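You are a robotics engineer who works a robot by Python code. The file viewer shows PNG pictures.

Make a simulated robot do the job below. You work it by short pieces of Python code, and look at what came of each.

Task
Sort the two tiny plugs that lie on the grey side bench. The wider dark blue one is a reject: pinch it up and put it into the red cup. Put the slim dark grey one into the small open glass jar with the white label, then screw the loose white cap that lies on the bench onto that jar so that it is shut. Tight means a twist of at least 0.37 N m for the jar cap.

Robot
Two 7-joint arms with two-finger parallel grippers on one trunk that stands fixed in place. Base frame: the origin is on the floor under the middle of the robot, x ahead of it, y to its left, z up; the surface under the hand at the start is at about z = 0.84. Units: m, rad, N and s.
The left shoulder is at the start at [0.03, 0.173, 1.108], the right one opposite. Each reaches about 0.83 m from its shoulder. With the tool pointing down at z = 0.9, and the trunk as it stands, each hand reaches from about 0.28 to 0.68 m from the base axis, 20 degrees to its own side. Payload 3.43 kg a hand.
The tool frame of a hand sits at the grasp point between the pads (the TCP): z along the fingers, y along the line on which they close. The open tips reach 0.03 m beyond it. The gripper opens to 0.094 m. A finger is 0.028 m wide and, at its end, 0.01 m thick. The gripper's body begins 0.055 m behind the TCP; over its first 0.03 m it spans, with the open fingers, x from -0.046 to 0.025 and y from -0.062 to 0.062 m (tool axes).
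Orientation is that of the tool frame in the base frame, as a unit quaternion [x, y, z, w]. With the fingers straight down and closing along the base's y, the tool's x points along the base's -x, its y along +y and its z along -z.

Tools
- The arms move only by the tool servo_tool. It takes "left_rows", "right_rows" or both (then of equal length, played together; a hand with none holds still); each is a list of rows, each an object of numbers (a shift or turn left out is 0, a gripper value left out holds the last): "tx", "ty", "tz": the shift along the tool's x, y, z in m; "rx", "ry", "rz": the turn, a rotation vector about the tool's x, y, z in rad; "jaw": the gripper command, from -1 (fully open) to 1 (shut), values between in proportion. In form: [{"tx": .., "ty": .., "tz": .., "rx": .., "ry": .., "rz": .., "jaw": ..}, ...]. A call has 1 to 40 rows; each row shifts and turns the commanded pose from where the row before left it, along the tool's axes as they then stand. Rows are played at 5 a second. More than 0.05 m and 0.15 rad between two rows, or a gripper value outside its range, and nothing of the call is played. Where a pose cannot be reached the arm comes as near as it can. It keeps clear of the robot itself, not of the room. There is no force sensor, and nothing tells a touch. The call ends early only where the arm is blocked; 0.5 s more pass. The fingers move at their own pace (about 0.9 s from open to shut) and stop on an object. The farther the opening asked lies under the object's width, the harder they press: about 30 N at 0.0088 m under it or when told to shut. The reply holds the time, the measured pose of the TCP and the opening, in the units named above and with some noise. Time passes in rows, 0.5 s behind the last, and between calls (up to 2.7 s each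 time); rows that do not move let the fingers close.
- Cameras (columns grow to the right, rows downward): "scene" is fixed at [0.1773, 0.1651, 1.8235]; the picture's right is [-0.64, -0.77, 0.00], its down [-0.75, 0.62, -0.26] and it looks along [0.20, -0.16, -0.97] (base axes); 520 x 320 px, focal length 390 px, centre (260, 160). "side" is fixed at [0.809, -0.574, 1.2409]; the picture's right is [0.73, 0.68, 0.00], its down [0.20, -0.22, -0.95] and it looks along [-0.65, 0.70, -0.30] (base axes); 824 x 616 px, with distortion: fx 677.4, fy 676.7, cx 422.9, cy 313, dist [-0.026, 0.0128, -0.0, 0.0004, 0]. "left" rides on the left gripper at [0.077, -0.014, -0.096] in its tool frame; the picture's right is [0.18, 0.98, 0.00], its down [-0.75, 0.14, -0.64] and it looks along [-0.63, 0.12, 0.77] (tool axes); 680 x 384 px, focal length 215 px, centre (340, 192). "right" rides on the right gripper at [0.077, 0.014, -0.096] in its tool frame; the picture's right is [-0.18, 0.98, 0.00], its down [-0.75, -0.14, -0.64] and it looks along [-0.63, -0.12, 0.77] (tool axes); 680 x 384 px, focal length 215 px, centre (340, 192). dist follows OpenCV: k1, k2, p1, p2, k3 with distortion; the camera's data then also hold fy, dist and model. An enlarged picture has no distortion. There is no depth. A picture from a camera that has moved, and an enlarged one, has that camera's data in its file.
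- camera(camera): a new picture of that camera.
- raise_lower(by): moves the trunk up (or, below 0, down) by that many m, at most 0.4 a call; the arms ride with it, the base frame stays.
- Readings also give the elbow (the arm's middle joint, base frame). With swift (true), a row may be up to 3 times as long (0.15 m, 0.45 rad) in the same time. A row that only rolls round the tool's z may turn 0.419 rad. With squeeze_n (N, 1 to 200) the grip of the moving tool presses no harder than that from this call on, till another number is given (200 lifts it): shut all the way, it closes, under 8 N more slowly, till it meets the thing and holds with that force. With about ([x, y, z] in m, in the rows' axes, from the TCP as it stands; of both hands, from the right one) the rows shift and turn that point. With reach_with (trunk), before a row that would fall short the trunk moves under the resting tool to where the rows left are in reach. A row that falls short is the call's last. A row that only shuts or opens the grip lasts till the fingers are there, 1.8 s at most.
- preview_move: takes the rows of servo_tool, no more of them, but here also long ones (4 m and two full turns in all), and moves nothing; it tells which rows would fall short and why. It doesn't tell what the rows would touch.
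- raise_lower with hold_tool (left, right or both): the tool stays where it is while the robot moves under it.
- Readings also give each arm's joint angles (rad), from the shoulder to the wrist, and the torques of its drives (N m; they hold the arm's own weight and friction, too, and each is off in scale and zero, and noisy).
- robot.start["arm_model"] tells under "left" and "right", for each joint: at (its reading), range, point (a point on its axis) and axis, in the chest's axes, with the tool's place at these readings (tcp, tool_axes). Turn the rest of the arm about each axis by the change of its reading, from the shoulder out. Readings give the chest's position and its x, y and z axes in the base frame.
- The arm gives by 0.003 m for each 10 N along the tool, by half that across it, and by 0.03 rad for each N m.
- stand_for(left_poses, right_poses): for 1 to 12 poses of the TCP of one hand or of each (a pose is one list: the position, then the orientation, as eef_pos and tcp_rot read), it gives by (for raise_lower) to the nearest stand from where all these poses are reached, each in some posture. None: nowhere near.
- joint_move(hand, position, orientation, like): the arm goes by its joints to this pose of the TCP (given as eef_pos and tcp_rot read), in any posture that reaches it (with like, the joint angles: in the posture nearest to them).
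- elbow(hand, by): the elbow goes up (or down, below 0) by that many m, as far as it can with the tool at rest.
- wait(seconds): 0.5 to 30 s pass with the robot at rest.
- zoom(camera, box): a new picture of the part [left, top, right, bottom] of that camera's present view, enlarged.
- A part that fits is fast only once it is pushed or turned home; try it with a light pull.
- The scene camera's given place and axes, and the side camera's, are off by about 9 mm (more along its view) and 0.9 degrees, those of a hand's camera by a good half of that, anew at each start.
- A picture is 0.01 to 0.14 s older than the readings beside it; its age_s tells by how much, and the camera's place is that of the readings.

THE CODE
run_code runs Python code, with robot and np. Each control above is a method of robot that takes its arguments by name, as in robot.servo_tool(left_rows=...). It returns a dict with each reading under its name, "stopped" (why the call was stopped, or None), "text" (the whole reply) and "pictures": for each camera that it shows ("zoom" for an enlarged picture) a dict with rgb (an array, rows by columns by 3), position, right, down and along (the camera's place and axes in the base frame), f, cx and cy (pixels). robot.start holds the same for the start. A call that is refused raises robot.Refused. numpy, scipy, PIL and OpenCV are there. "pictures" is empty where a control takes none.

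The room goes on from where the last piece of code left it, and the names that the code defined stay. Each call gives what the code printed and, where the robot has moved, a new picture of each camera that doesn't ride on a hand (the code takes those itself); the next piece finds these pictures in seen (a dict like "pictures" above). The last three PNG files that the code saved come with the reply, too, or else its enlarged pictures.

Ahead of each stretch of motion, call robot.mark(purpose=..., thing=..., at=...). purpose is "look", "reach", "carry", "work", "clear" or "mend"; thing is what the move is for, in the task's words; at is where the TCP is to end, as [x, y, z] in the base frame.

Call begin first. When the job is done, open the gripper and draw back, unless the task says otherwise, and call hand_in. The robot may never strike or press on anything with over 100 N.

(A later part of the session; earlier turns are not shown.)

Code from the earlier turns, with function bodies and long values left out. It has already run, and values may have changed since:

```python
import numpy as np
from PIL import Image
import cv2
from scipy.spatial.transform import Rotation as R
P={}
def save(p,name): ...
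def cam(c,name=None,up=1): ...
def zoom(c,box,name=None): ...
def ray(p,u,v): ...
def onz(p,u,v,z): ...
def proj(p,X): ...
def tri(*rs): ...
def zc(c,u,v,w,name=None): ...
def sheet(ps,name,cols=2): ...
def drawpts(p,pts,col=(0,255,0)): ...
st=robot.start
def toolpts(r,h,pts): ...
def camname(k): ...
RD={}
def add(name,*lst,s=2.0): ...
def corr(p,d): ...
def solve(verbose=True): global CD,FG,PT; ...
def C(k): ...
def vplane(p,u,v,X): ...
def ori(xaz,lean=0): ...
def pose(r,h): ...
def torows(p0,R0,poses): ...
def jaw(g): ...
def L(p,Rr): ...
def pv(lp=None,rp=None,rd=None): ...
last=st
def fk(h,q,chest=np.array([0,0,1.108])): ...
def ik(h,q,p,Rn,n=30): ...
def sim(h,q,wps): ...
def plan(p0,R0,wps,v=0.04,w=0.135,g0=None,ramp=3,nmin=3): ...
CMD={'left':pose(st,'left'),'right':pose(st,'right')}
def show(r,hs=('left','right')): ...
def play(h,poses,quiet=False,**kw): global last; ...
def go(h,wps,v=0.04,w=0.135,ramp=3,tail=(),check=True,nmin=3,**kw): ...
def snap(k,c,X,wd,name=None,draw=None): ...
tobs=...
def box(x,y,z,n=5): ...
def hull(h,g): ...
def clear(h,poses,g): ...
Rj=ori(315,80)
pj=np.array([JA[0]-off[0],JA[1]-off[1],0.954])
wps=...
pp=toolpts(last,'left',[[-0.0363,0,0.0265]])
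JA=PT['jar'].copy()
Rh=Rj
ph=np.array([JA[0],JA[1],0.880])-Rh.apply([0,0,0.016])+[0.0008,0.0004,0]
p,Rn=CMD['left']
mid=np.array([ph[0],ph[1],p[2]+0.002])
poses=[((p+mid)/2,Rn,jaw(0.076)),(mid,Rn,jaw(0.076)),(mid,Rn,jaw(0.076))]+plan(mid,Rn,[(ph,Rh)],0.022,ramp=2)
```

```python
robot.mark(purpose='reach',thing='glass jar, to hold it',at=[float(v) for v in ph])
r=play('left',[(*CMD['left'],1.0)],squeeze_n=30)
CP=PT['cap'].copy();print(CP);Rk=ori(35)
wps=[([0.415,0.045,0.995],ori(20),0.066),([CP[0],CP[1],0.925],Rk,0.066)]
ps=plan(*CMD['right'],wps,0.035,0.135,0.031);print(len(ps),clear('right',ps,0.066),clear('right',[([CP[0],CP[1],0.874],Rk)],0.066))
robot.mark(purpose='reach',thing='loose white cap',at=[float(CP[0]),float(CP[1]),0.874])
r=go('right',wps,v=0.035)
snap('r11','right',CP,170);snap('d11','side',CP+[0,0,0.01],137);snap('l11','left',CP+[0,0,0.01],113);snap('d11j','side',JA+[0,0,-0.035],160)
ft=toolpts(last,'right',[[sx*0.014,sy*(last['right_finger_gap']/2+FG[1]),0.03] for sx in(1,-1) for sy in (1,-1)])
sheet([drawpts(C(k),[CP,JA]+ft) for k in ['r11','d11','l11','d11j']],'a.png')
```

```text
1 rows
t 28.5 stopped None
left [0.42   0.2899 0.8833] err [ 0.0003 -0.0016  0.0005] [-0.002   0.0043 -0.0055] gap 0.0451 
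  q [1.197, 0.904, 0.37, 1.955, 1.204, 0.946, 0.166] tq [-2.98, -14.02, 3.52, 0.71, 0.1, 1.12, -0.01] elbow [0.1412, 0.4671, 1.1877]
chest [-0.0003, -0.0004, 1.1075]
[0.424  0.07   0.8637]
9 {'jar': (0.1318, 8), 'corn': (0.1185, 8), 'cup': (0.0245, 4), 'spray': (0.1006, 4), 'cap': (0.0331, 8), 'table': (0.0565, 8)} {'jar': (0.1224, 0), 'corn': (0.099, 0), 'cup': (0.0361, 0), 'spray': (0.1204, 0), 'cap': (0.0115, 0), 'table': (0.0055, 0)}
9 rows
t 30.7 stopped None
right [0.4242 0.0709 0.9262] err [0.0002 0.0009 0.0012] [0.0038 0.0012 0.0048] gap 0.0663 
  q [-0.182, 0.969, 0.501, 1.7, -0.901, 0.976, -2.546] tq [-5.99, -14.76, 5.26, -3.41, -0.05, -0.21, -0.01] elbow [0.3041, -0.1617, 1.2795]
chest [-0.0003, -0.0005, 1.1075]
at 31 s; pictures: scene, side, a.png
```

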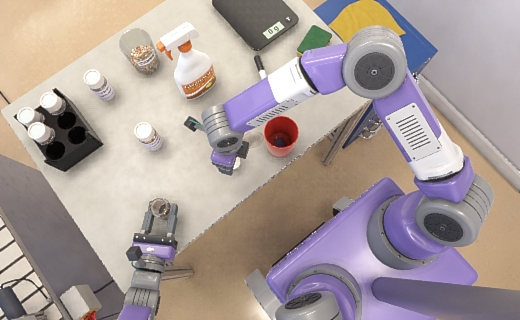

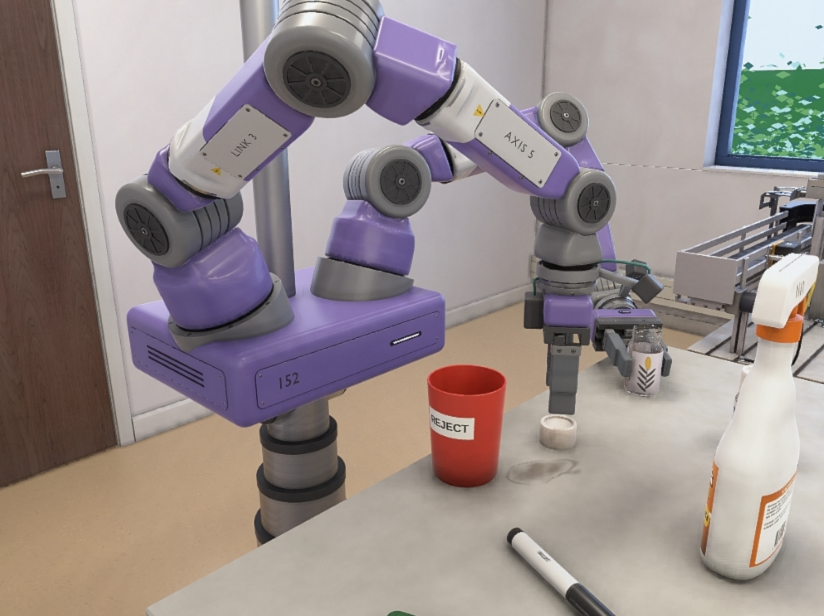

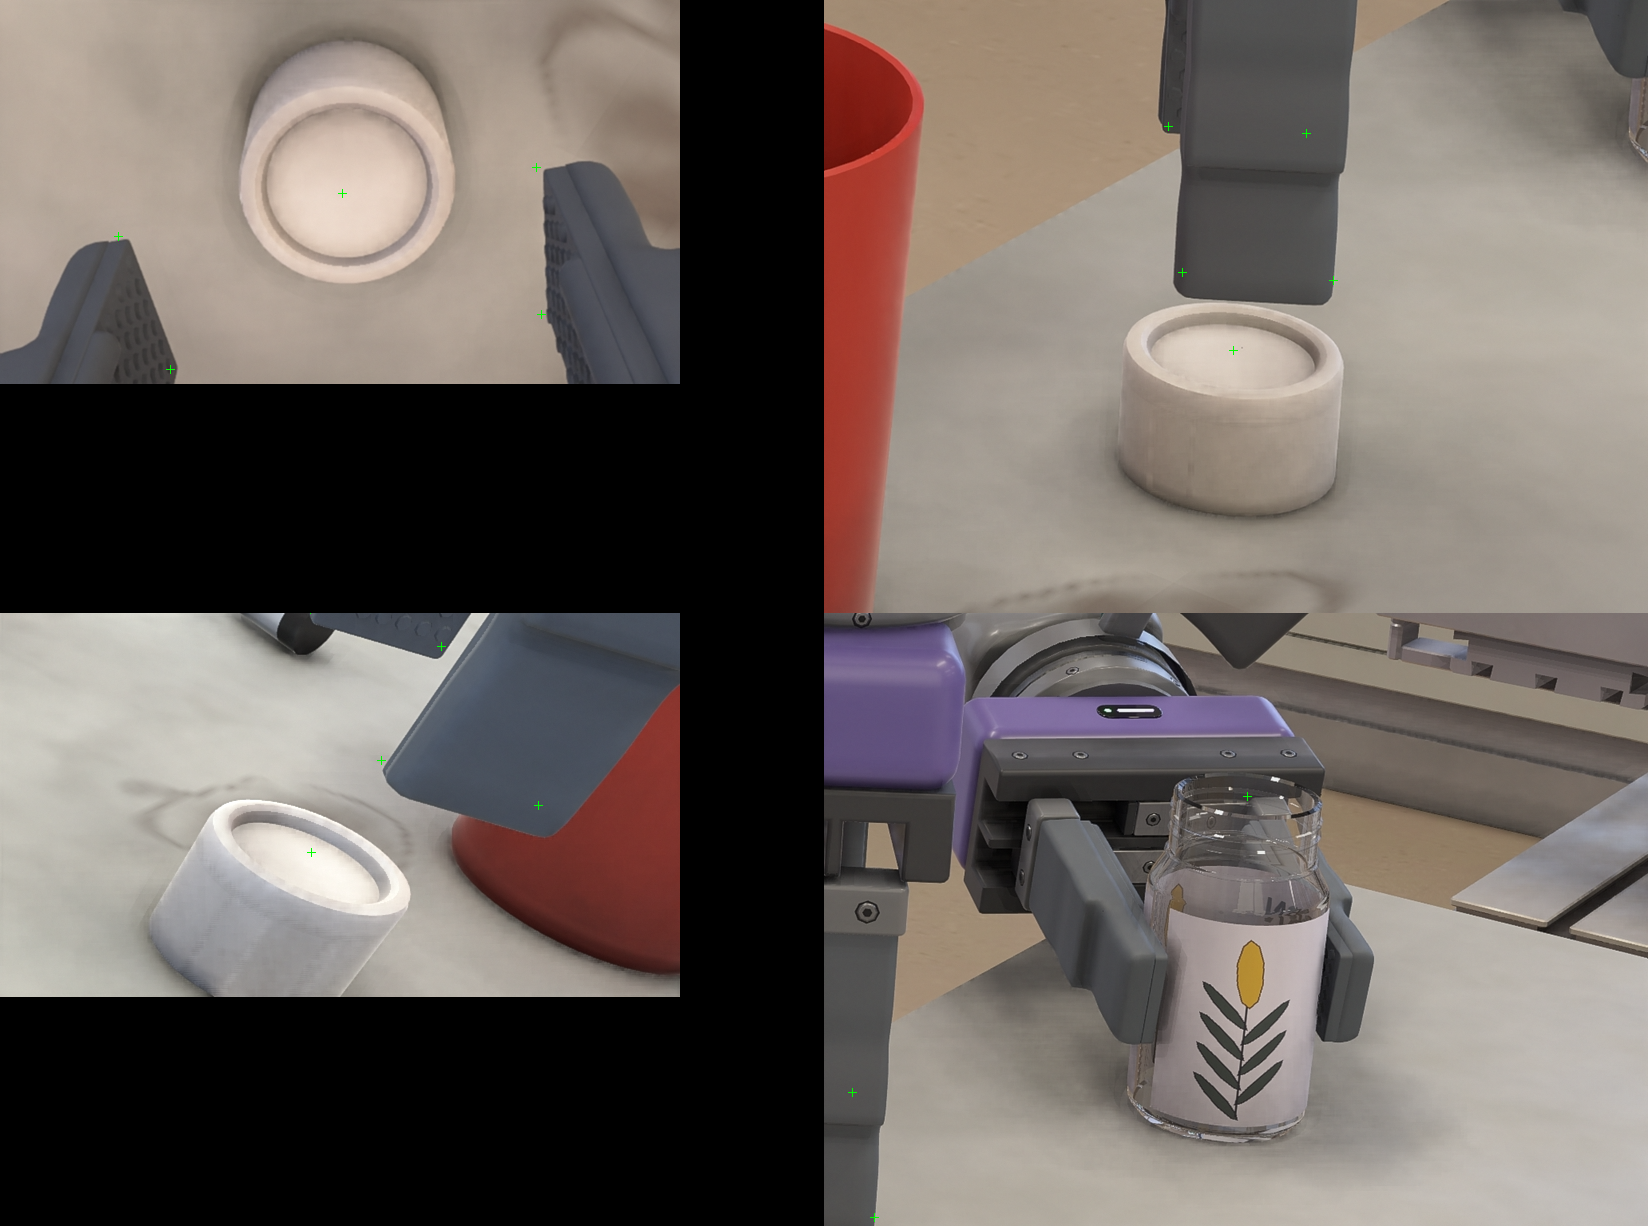

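```python
for i in range(4):
    z=robot.zoom(camera='right',box=[255,60,425,156]);p=z['pictures']['zoom']
    print([k for k in z.keys()][:12] if i==0 else '',p['position'],p['along'],z.get('right_eef_pos'),z.get('right_tcp_rot'))
print(last['right_eef_pos'],last['right_tcp_rot'])
for k in ['R0','R1','r11','r4_cap','r2']:
    pp,RR=pose(RD[k],'right');print(k,RR.inv().apply(P[k]['position']-pp),RR.inv().apply(P[k]['along']),RR.inv().apply(P[k]['right']))
for k in ['L0','L1','l2','l3','l10']:
    pp,RR=pose(RD[k],'left');print(k,RR.inv().apply(P[k]['position']-pp),RR.inv().apply(P[k]['along']),RR.inv().apply(P[k]['right']))
snap('r12','right',CP,113)
Image.fromarray(P['r12']['rgb']).resize((1360,768),Image.LANCZOS).save('a.png')
```

```text
['stopped', 'text', '4.00 times; it has an f, cx and cy of its own', 'pictures'] [0.4945 0.1023 1.0231] [-0.5844 -0.2664 -0.7665] None None
 [0.4945 0.1023 1.0231] [-0.5844 -0.2664 -0.7665] None None
 [0.4945 0.1023 1.0231] [-0.5844 -0.2664 -0.7665] None None
 [0.4945 0.1023 1.0231] [-0.5844 -0.2664 -0.7665] None None
[0.4242, 0.0709, 0.9262] [0.953, 0.303, 0.0, -0.002]
R0 [ 0.0763  0.0137 -0.0971] [-0.6304 -0.1191  0.7671] [-0.1856  0.9827  0.    ]
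R1 [ 0.0763  0.0129 -0.0974] [-0.6292 -0.118   0.7682] [-0.1851  0.9827 -0.0008]
r11 [ 0.0756  0.0146 -0.0969] [-0.6319 -0.1171  0.7662] [-0.1842  0.9829 -0.0018]
r4_cap [ 0.0765  0.0146 -0.0967] [-0.6297 -0.1195  0.7676] [-0.1853  0.9826  0.001 ]
r2 [ 0.0771  0.0148 -0.0953] [-0.6299 -0.1177  0.7676] [-0.1835  0.9831  0.0003]
L0 [ 0.0776 -0.0144 -0.0961] [-0.6312  0.1161  0.7668] [0.183  0.9831 0.0019]
L1 [ 0.078  -0.0139 -0.0973] [-0.6334  0.1205  0.7644] [ 0.1856  0.9827 -0.001 ]
l2 [ 0.078  -0.0152 -0.0973] [-0.632   0.1193  0.7657] [ 0.1823  0.9832 -0.0027]
l3 [ 0.0766 -0.0135 -0.0946] [-0.6293  0.116   0.7684] [0.1837 0.983  0.0021]
l10 [ 0.0769 -0.0143 -0.0975] [-0.632   0.1167  0.7661] [0.1839 0.9829 0.002 ]
at 31 s; pictures: a.png
```

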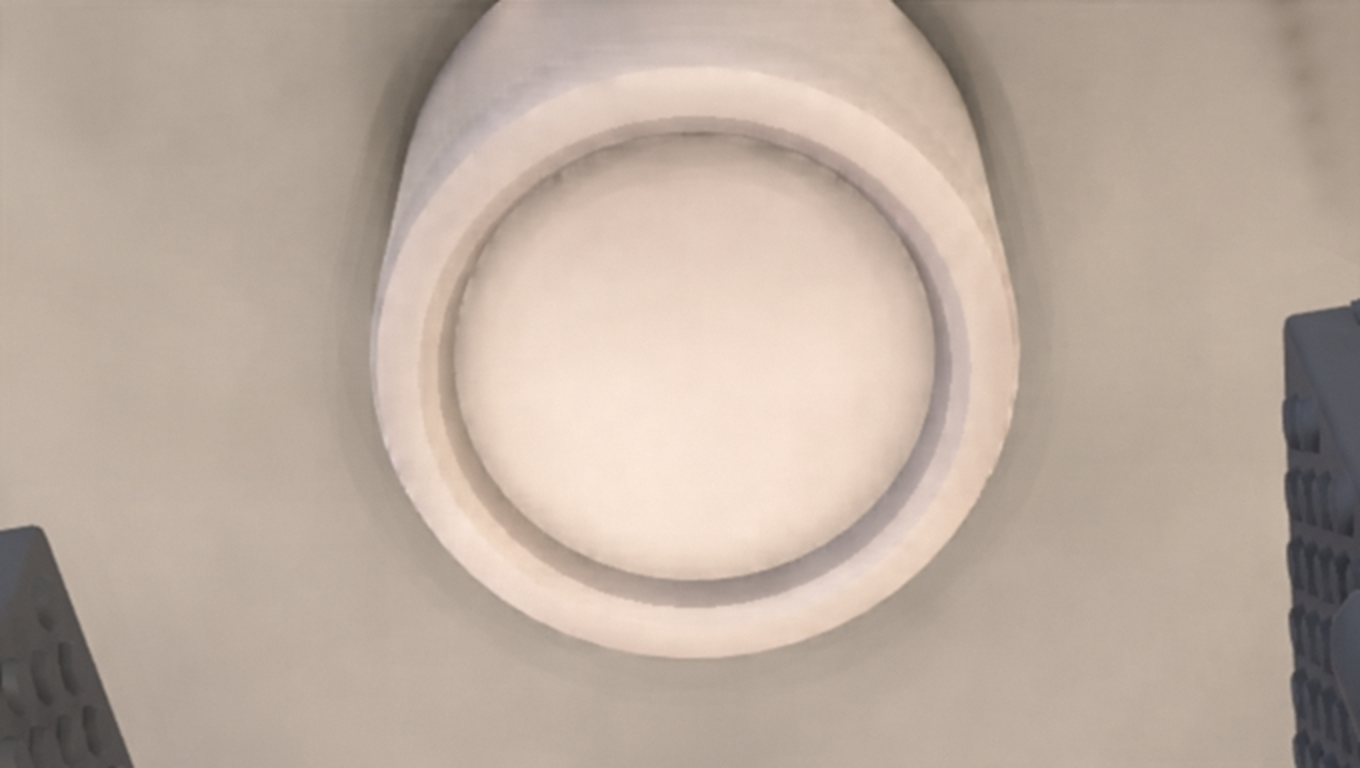

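```python
for k in ['r4','r7']: print(k,P[k]['position'],P[k]['along'],P[k]['right'],RD[k]['right_eef_pos'],RD[k]['right_tcp_rot'])
for k in ['l10','l11']: print(k,P[k]['position'],P[k]['along'],P[k]['right'],RD[k]['left_eef_pos'],RD[k]['left_tcp_rot'])
print(st['pictures']['left']['position'],P['L0']['position'],st['pictures']['right']['position'],P['R0']['position'])
```

```text
r4 [ 0.4547 -0.0902  1.1179] [-0.5776  0.2779 -0.7676] [-0.4325 -0.9016 -0.001 ] [0.3845, -0.0564, 1.0212] [0.991, -0.13, 0.0, 0.0]
r7 [ 0.4543 -0.0902  1.1183] [-0.5776  0.278  -0.7675] [-0.433  -0.9014 -0.0006] [0.3839, -0.0573, 1.0224] [0.991, -0.13, 0.0, 0.0]
l10 [0.3725 0.3589 0.9762] [ 0.3673 -0.5422 -0.7557] [-0.676  -0.7137  0.1835] [0.4201, 0.2898, 0.8835] [0.707, -0.295, 0.592, 0.249]
l11 [0.3725 0.359  0.9761] [ 0.3672 -0.5416 -0.7562] [-0.6752 -0.7144  0.1837] [0.42, 0.2899, 0.8833] [0.708, -0.294, 0.592, 0.249]
[0.296  0.3155 1.2675] [0.296  0.3155 1.2675] [ 0.3751 -0.0682  1.3603] [ 0.3751 -0.0682  1.3603]
at 31 s; pictures: none, as the robot has not moved
```

```python
def mount(h):
    s=1 if h=='right' else -1
    al=np.array([-0.631,-s*0.1188,0.7668]);al/=np.linalg.norm(al)
    ri=np.array([-s*0.1851,0.9827,0]);ri-=al*(ri@al);ri/=np.linalg.norm(ri)
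    return np.array([0.077,s*0.0142,-0.0964]),R.from_matrix(np.stack([ri,np.cross(al,ri),al],1))
def tcp_from_cam(p,h):
    t,Rm=mount(h);Rc_=R.from_matrix(np.stack([p['right'],p['down'],p['along']],1));Rt=Rc_*Rm.inv()
    return np.array(p['position'])-Rt.apply(t),Rt
def tcp(h): return tcp_from_cam(cam(h),h)
for k in list(P):
    h=camname(k)
    if h in('left','right') and not RD[k].get('fixed_'+h):
        a,b=tcp_from_cam(P[k],h);print(k,(a-RD[k][h+'_eef_pos']).round(4),a)
        RD[k][h+'_eef_pos']=list(a);RD[k][h+'_tcp_rot']=list(b.as_quat());RD[k]['fixed_'+h]=True
def circ(p,pts,z):
    W=np.array([onz(p,u,v,z)[:2] for u,v in pts]);A=np.c_[2*W,np.ones(len(W))];s=np.linalg.lstsq(A,(W**2).sum(1),rcond=None)[0]
    rr=np.sqrt(s[2]+s[0]**2+s[1]**2);return np.array([s[0],s[1],z]),rr,np.std(np.linalg.norm(W-s[:2],axis=1))
inner=[(u/2,v/2) for u,v in[(695,116),(420,365),(969,350),(695,607),(500,186),(890,183),(500,536),(890,532)]]
outer=[(u/2,v/2) for u,v in[(695,66),(376,365),(1015,355),(695,658)]]
for pts in (inner,outer): print(circ(C('r12'),pts,CP[2]))
X=circ(C('r12'),outer,CP[2])[0];u,v=proj(C('r12'),X);add('cap',('r12',u,v),s=2)
tobs+=[('r12','right',1,1,643,160),('r12','right',1,-1,21,263),('r11','right',-1,-1,177,368)]
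solve()
print(tcp('right')[0],tcp('right')[1].as_matrix())
```

```text
L0 [-0.0006 -0.0005 -0.0003] [0.373  0.3297 1.1711]
R0 [ 0.0006 -0.0005  0.0007] [ 0.452  -0.0824  1.2639]
R1 [0.0008 0.0011 0.0008] [ 0.4036 -0.1991  0.9269]
r2 [-0.0005 -0.0006 -0.0012] [ 0.4016 -0.2011  0.8692]
r3 [-0.001   0.0005 -0.0008] [ 0.3844 -0.0558  0.9043]
r4 [-0.0004 -0.0002  0.0002] [ 0.3841 -0.0566  1.0214]
L1 [-0.0006 -0.0006  0.0011] [0.5443 0.0923 0.9169]
l2 [ 0.0008 -0.0009  0.001 ] [0.5431 0.0928 0.871 ]
l3 [ 0.0011 -0.0017 -0.0006] [0.4136 0.2942 0.9813]
r7 [-0.0002  0.0007 -0.0006] [ 0.3837 -0.0566  1.0218]
l9 [-0.0003 -0.0007 -0.0008] [0.414  0.2942 0.9531]
l10 [-0.0006  0.0012 -0.    ] [0.4195 0.291  0.8835]
r11 [-0.0009 -0.0014  0.0005] [0.4233 0.0695 0.9267]
l11 [-0.0005  0.0012  0.    ] [0.4195 0.2911 0.8833]
(array([0.4251, 0.0694, 0.8637]), np.float64(0.017920327737499107), np.float64(0.00024154905815175346))
(array([0.4246, 0.0691, 0.8637]), np.float64(0.02120605858713129), np.float64(6.508727637888113e-06))
cost 11.45973101591528 FG [-0.0001  0.0007  0.0002]
scene [-0.0029  0.0019 -0.0161  0.0023 -0.0095 -0.0115]
side [-0.0029  0.0039  0.0071 -0.0047 -0.0013  0.0005]
left [ 0.0026  0.0017 -0.0053 -0.0017 -0.0002 -0.0006]
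right [-0.0016  0.0003  0.0002  0.0012  0.0024 -0.006 ]
blue [ 0.4032 -0.201   0.8521] [0.0005 0.0005 0.0012]
bluepin [ 0.4165 -0.223   0.8462] [0.0004 0.0004 0.0012]
c1 [ 0.3334 -0.3975  0.8395] [0.0009 0.0006 0.0014]
cap [0.4241 0.0695 0.8649] [0.0003 0.0003 0.0011]
corn [0.6034 0.1996 0.9404] [0.0014 0.0013 0.0027]
cup [ 0.3862 -0.0569  0.9496] [0.0007 0.0009 0.0012]
grey [0.5466 0.1055 0.8496] [0.0004 0.0005 0.0011]
greypin [0.5493 0.129  0.8457] [0.0004 0.0006 0.0012]
jar [0.4299 0.2792 0.9315] [0.0005 0.0006 0.0011]
mark [ 0.5016 -0.1267  0.8472] [0.0011 0.0015 0.0025]
[('r_f1', 'tip', array([0.7, 3.1])), ('r_f2', 'tip', array([-0.6, -3.3])), ('l_f1', 'tip', array([-0.1, -3.2])), ('l_f2', 'tip', array([-0.8,  3.6])), ('d5', 'tip', array([-3.9,  1.2]))]
[0.4233 0.0695 0.9267] [[ 0.8159  0.5782 -0.0013]
 [ 0.5782 -0.8159  0.0019]
 [ 0.0001 -0.0023 -1.    ]]
at 31 s; pictures: none, as the robot has not moved
```

```python
CP=PT['cap'].copy()
e=tcp('right')[0]-CMD['right'][0]
tg=np.array([CP[0]-e[0],CP[1]-e[1],0.875])
robot.mark(purpose='reach',thing='loose white cap',at=[float(v) for v in tg])
r=go('right',[(tg,Rk,0.058)],v=0.02,ramp=2,tail=(1.0,),squeeze_n=30)
print(tcp('right')[0])
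snap('r13','right',CP,170);snap('d13','side',CP,137);snap('l13','left',CP,113)
ft=toolpts(last,'right',[[0,0,0.01]])
sheet([drawpts(C(k),[CP]) for k in ['r13','d13','l13']],'a.png')
Image.fromarray(P['r13']['rgb']).resize((1360,768),Image.LANCZOS).save('b.png')
```

```text
5 rows
t 33.0 stopped None
right [0.4248 0.0715 0.8765] err [0.     0.0015 0.0015] [0.0032 0.0031 0.0029] gap 0.0422 
  q [-0.185, 1.063, 0.44, 1.691, -0.969, 0.888, -2.51] tq [-6.3, -14.74, 4.96, -3.51, 0.02, -0.06, -0.02] elbow [0.3161, -0.1509, 1.2509]
chest [-0.0003, -0.0004, 1.1075]
[0.4244 0.0694 0.8757]
at 33 s; pictures: scene, side, a.png, b.png
```

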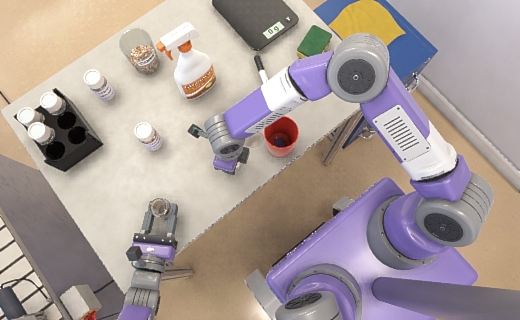

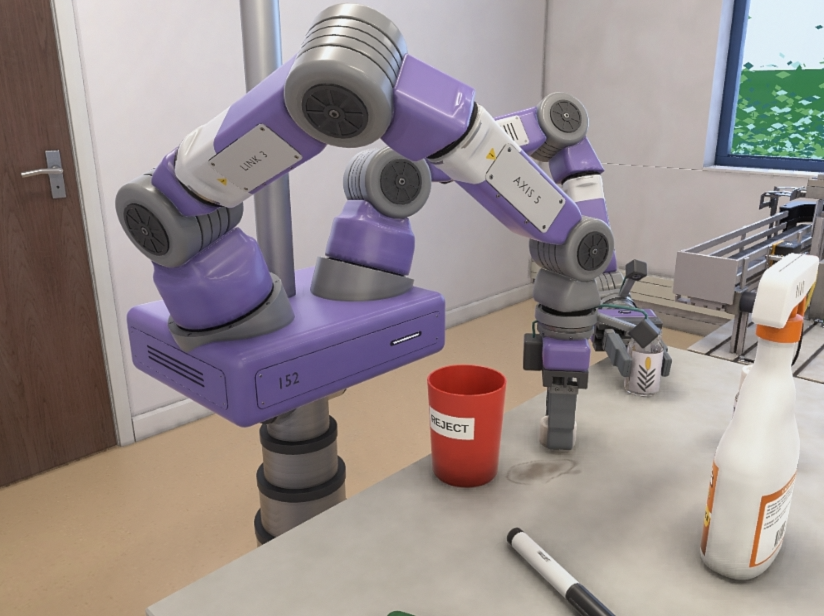

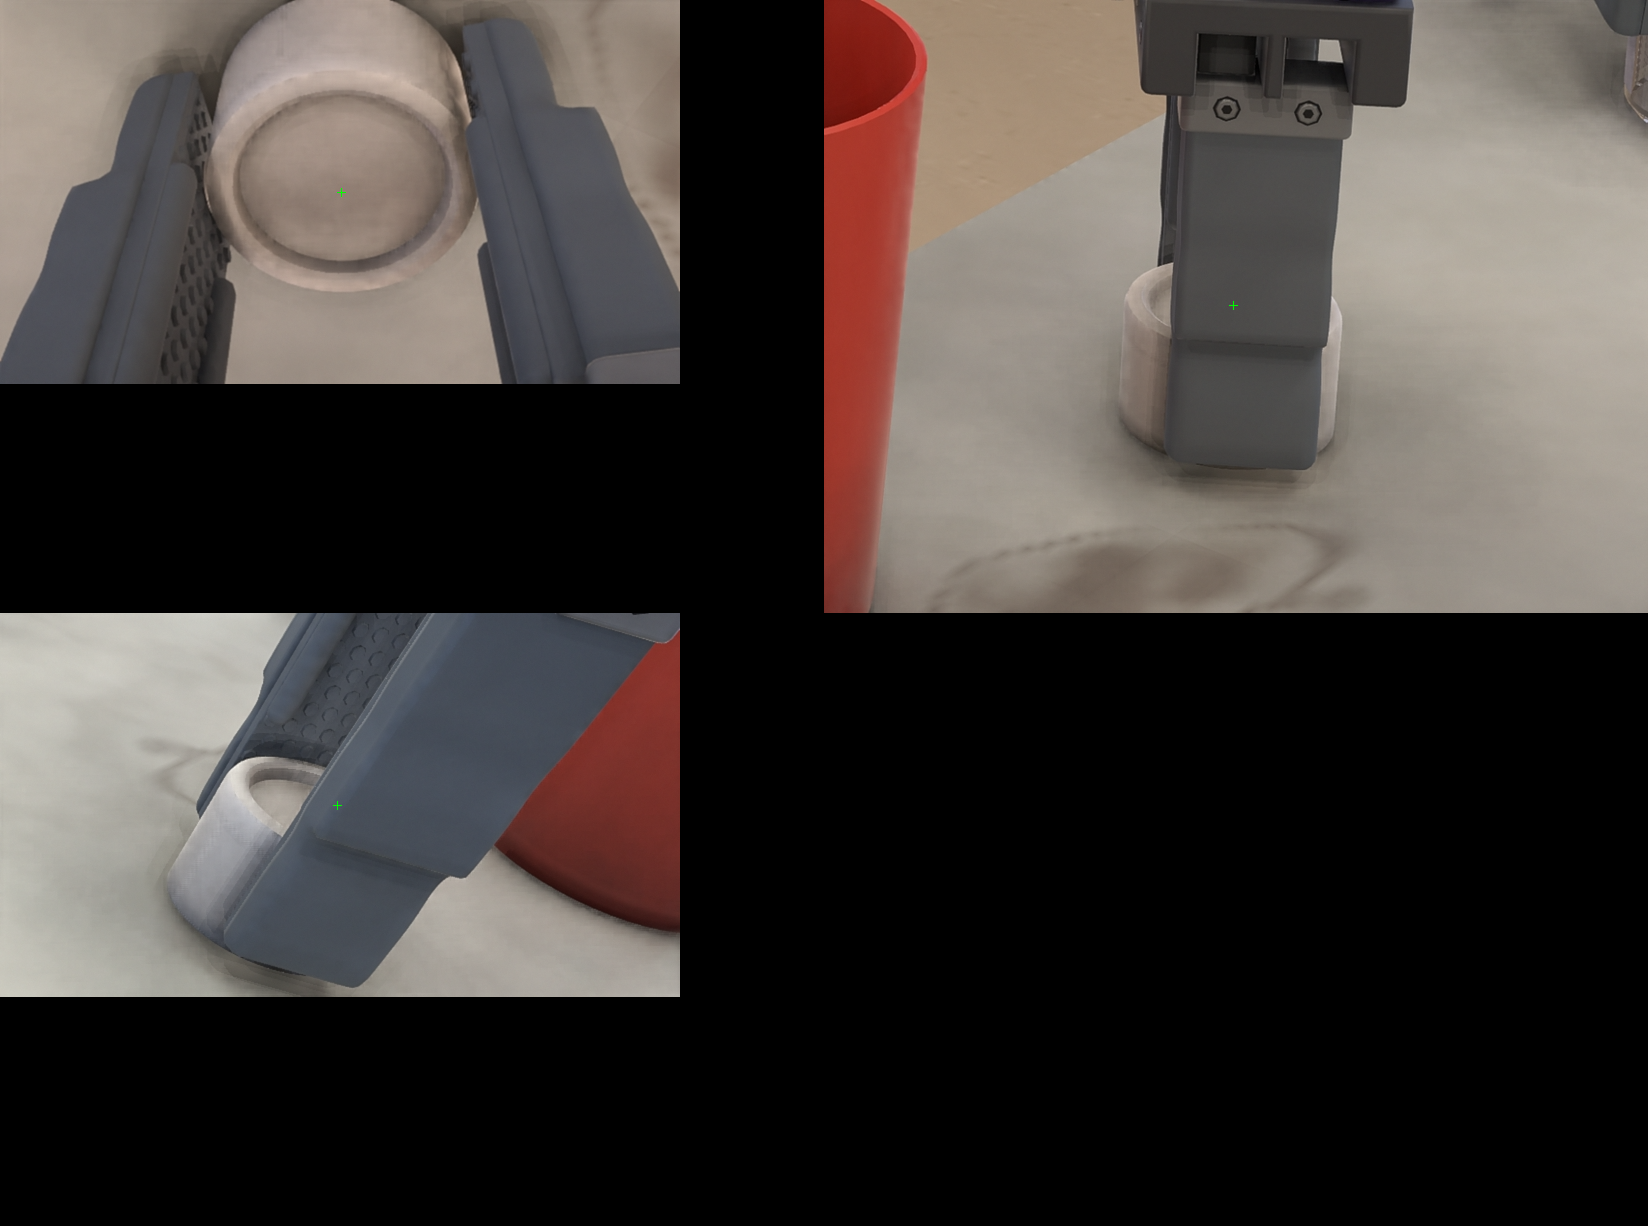

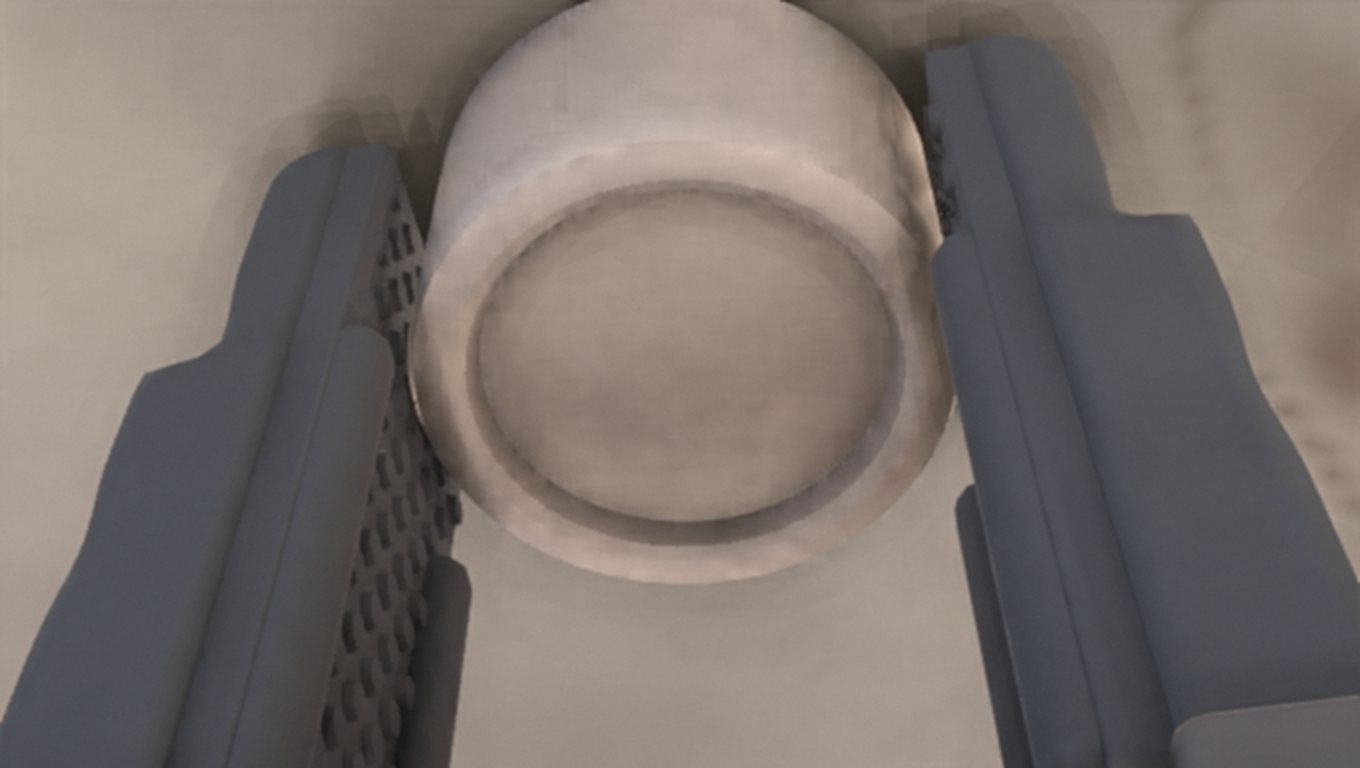

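```python
X=circ(C('r13'),[(u/2,v/2) for u,v in[(685,139),(413,365),(953,365),(685,584)]],CP[2]);print(X)
a,b=tcp('right');capT=b.inv().apply(X[0]-a);print('cap top in tool',capT)
JA=PT['jar'].copy()
def ring(X,r,n=16): return [np.array(X)+[r*np.cos(t),r*np.sin(t),0] for t in np.arange(n)*2*np.pi/n]
snap('l14','left',JA,150);snap('d14','side',JA,137);snap('s14','scene',JA,86)
sheet([drawpts(C(k),ring(JA,0.0188,12),(255,0,0)) for k in ['l14','d14','s14']],'a.png')
wps=[([0.4245,0.075,0.91],Rk),([0.427,0.17,0.985],ori(37)),([JA[0],JA[1]-0.012,0.987],ori(40)),([JA[0],JA[1],0.974],ori(40))]
ps=plan(*CMD['right'],wps,0.03,0.135);print(len(ps),clear('right',ps,0.042))
for q in ps: print(q[0])
ps2=ps+[([JA[0],JA[1],0.955],ori(40))]+[([JA[0],JA[1],0.955-0.0003*i],ori(40-20*i)) for i in range(1,18)]
print(robot.preview_move(right_rows=torows(*CMD['right'],ps2))['text'])
```

```text
(array([0.4241, 0.0695, 0.8649]), np.float64(0.020773750302011985), np.float64(0.00012050222996894525))
cap top in tool [-0.0003 -0.0002  0.0107]
12 {'jar': (0.013, 11), 'corn': (0.1004, 0), 'cup': (0.0366, 0), 'spray': (0.1201, 0), 'cap': (-0.0006, 0), 'table': (0.0154, 0)}
[0.4247 0.0704 0.8839]
[0.4245 0.0731 0.9019]
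[0.4246 0.083  0.9274]
[0.4251 0.1009 0.9489]
[0.4257 0.1227 0.9665]
[0.4264 0.1474 0.9797]
[0.4271 0.1747 0.9852]
[0.4281 0.2027 0.9861]
[0.4291 0.2307 0.9867]
[0.4298 0.2583 0.987 ]
[0.4299 0.2742 0.9814]
[0.4299 0.2792 0.974 ]
every row is in reach
at 33 s; pictures: scene, side, a.png
```

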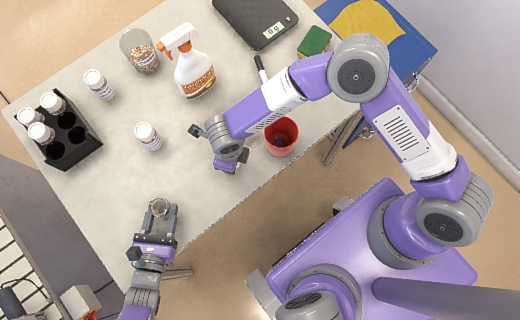

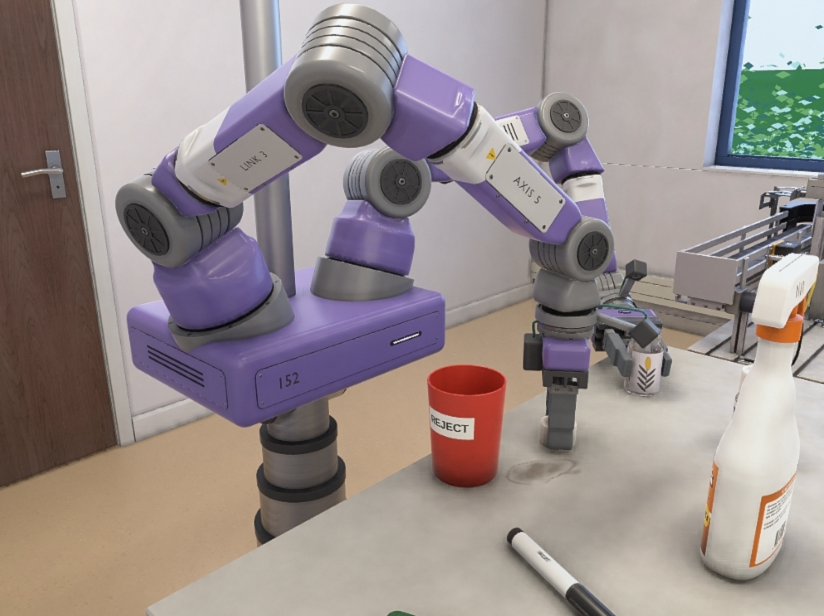

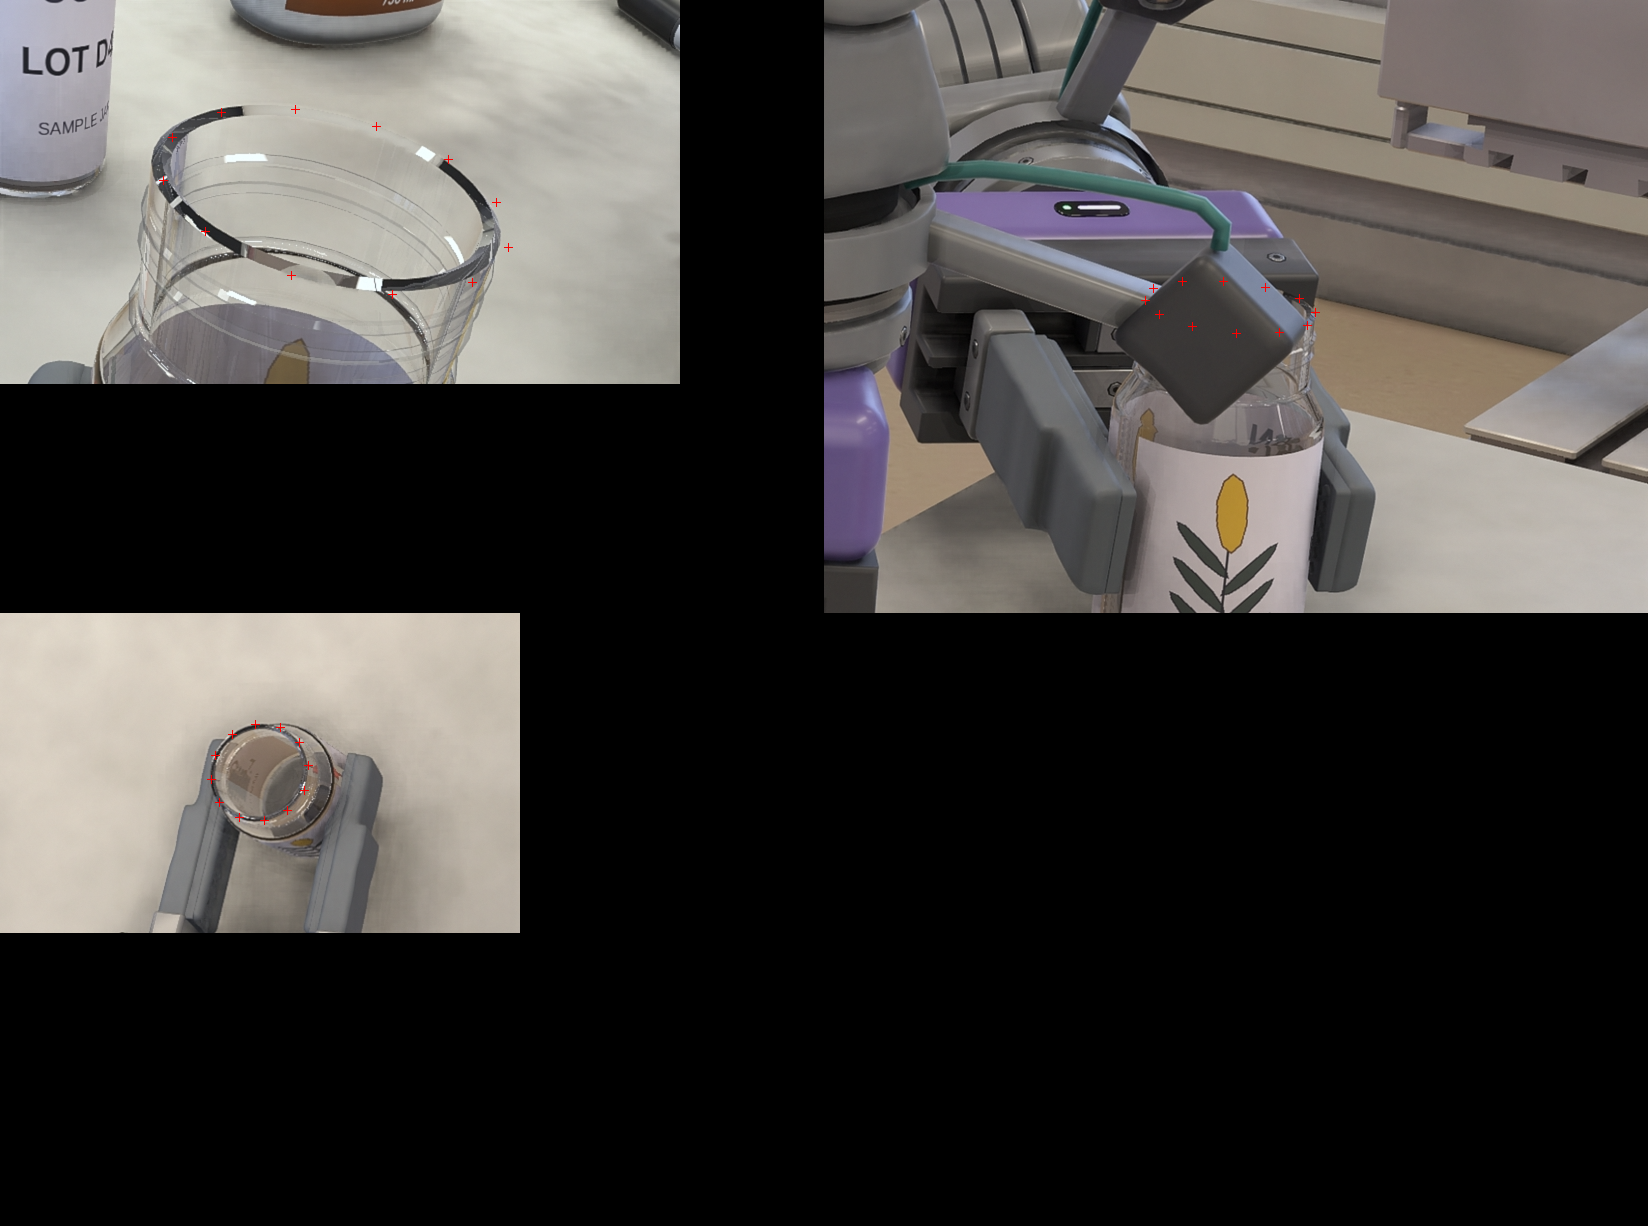

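```python
X=circ(C('l14'),[(151,168),(243,106),(445,160),(501,235),(385,291),(243,255),(176,208),(470,277),(185,120)],JA[2]);print(X)
P['l14c']=zoom('left',[170,0,400,130],'b.png');RD['l14c']=last
JC=np.array([0.4303,0.2797,0.9315])
wps=[([0.4245,0.075,0.91],Rk),([0.427,0.17,0.985],ori(37)),([JC[0],JC[1]-0.012,0.987],ori(40)),([JC[0],JC[1],0.974],ori(40))]
robot.mark(purpose='carry',thing='white cap onto the jar',at=[float(JC[0]),float(JC[1]),0.955])
r=go('right',wps,v=0.03)
a,b=tcp('right');print(a,(b*CMD['right'][1].inv()).as_rotvec())
cb=a+b.apply([capT[0],capT[1],0.0362]);print('cap bottom',cb)
snap('l15','left',JC+[0,0,0.005],230);snap('d15','side',JC,137);snap('r15','right',JC,230)
sheet([drawpts(drawpts(C(k),ring(JC,0.0188,12),(255,0,0)),ring(cb,0.0214,12)) for k in ['l15','d15','r15']],'a.png')
```

```text
(array([0.4306, 0.2796, 0.9315]), np.float64(0.01875215409710885), np.float64(0.00011362960942501504))
12 rows
t 35.9 stopped None
right [0.4289 0.2783 0.9736] err [-0.0014 -0.0014 -0.0004] [ 0.0038  0.0014 -0.0021] gap 0.0422 
  q [-0.668, 1.436, 0.562, 0.686, -0.796, 1.436, -2.737] tq [-5.86, -19.04, 2.83, -4.2, -0.08, -0.16, 0.02] elbow [0.274, 0.0236, 1.1929]
chest [-0.0003, -0.0003, 1.1075]
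[0.4276 0.2793 0.974 ] [ 0.0013 -0.0013 -0.0014]
cap bottom [0.4273 0.2793 0.9378]
at 36 s; pictures: scene, side, b.png, a.png
```

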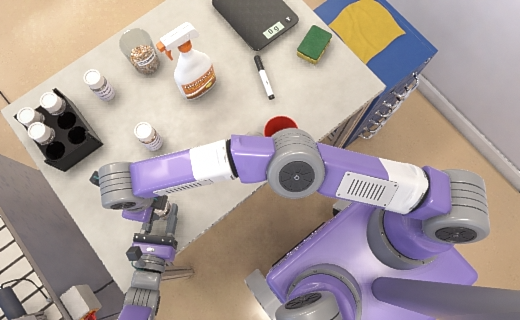

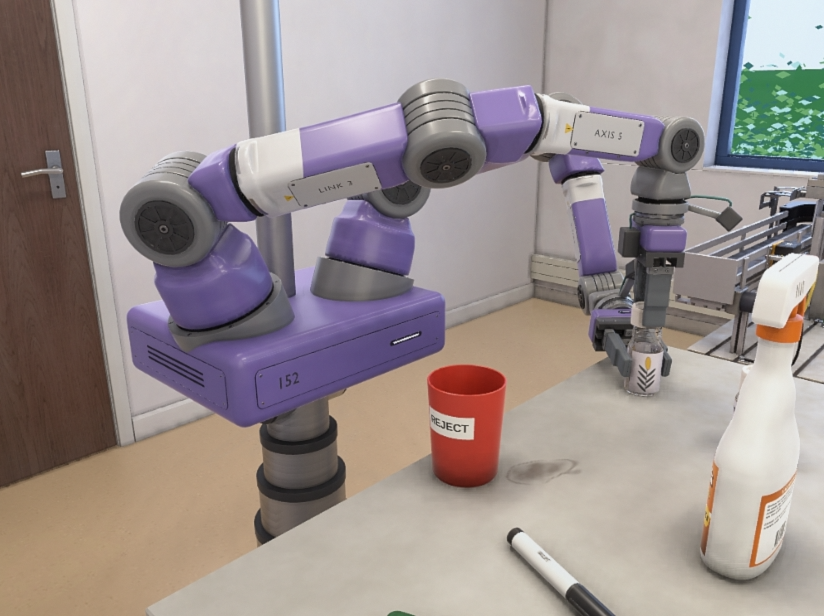

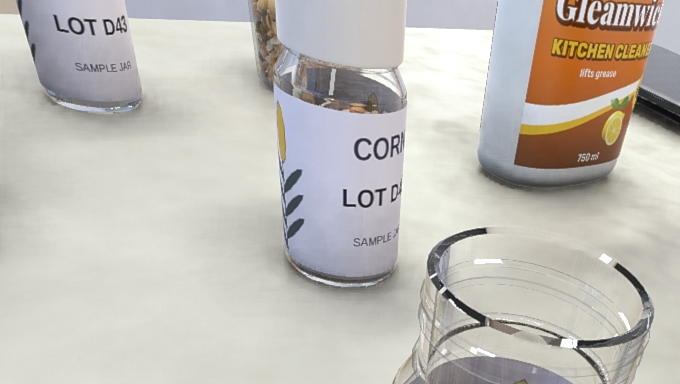

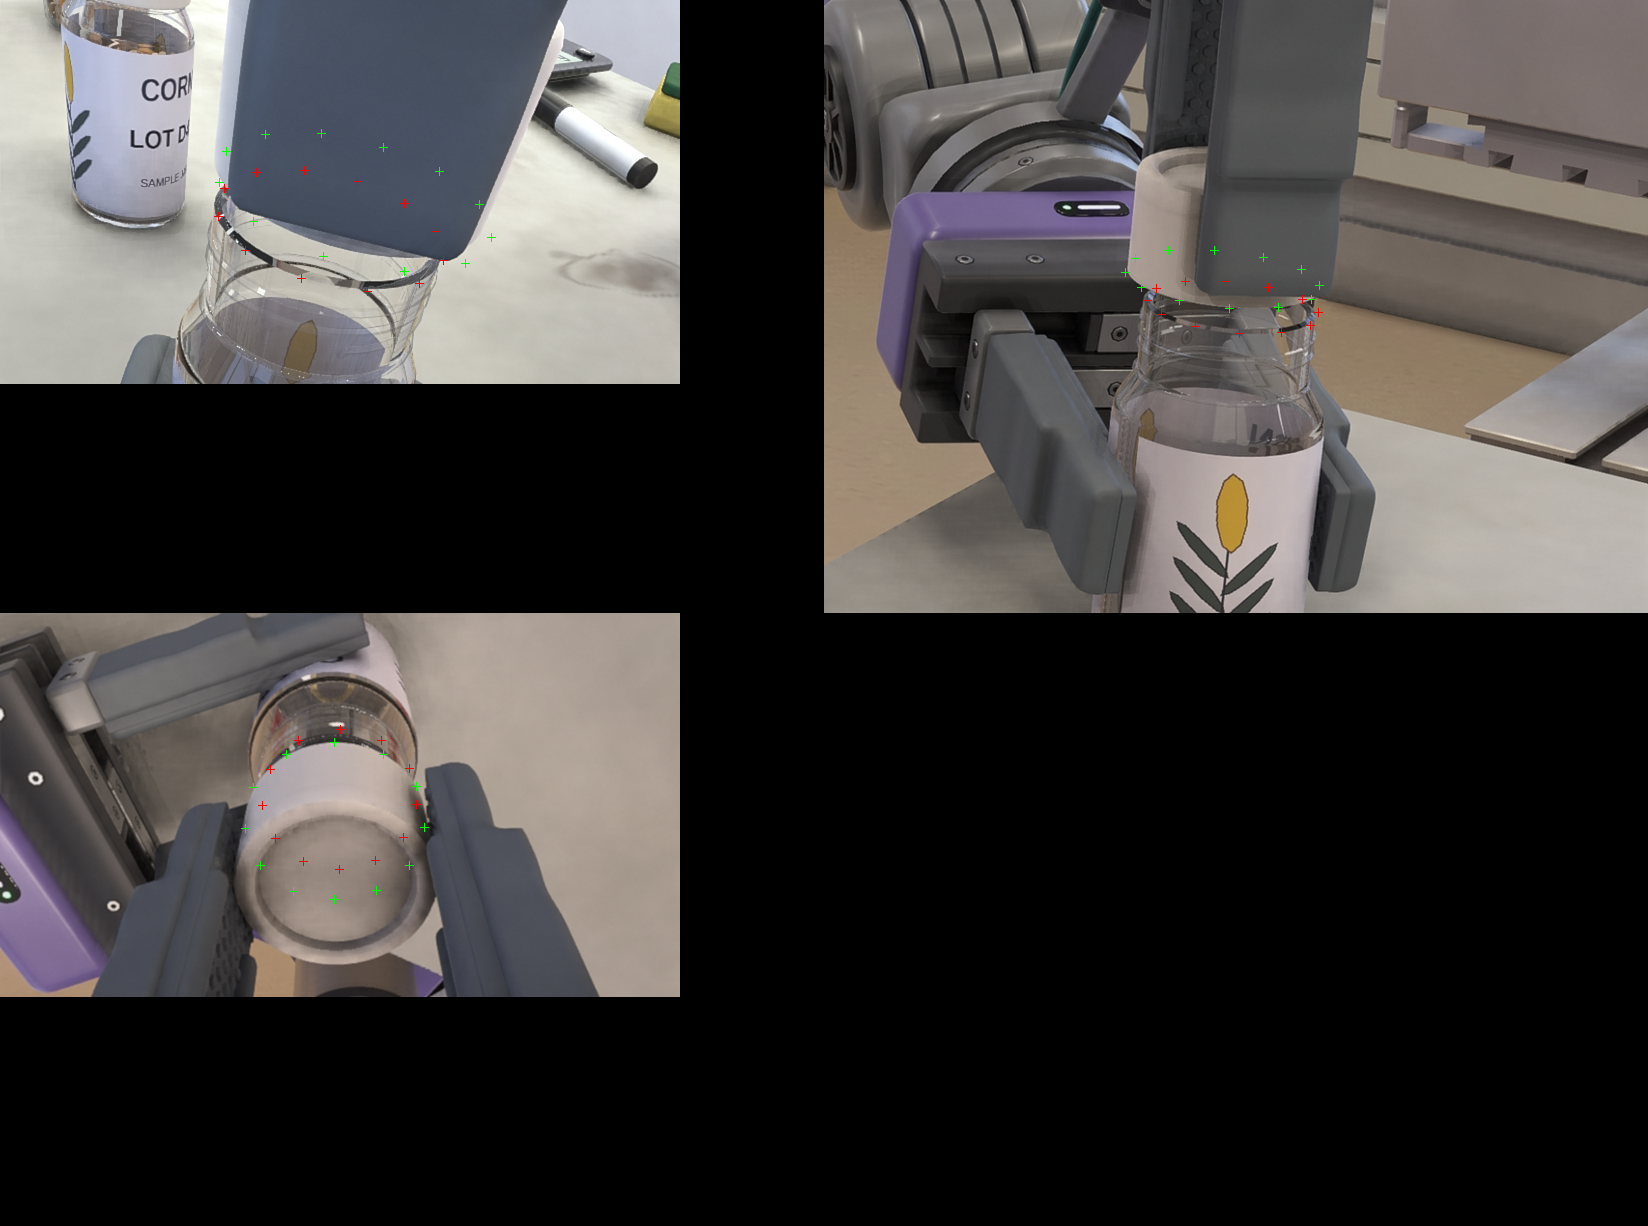

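```python
snap('r16','right',JC,130);snap('l16','left',JC+[0,0,0.004],160);
P['d16']=zc('side',647,325,100);RD['d16']=last
def big(p,rings,s=2):
    a=cv2.resize(p['rgb'],None,fx=s,fy=s,interpolation=cv2.INTER_CUBIC)
    for pts,col in rings:
        for X in pts:
            u,v=proj(p,X)*s+(s-1)/2*0
            if abs(u)<9000 and abs(v)<9000: cv2.circle(a,(int(round(u)),int(round(v))),1,col,-1)
    return a
rg=[(ring(JC,0.0188,48),(255,0,0)),(ring(cb,0.0214,48),(0,255,0)),(ring([JC[0],JC[1],0.9025],0.0236,48),(0,0,255))]
for k,n in [('r16','a.png'),('l16','b.png'),('d16','c.png')]: Image.fromarray(big(C(k),rg)).save(n)
```

```text
at 36 s; pictures: a.png, b.png, c.png
```

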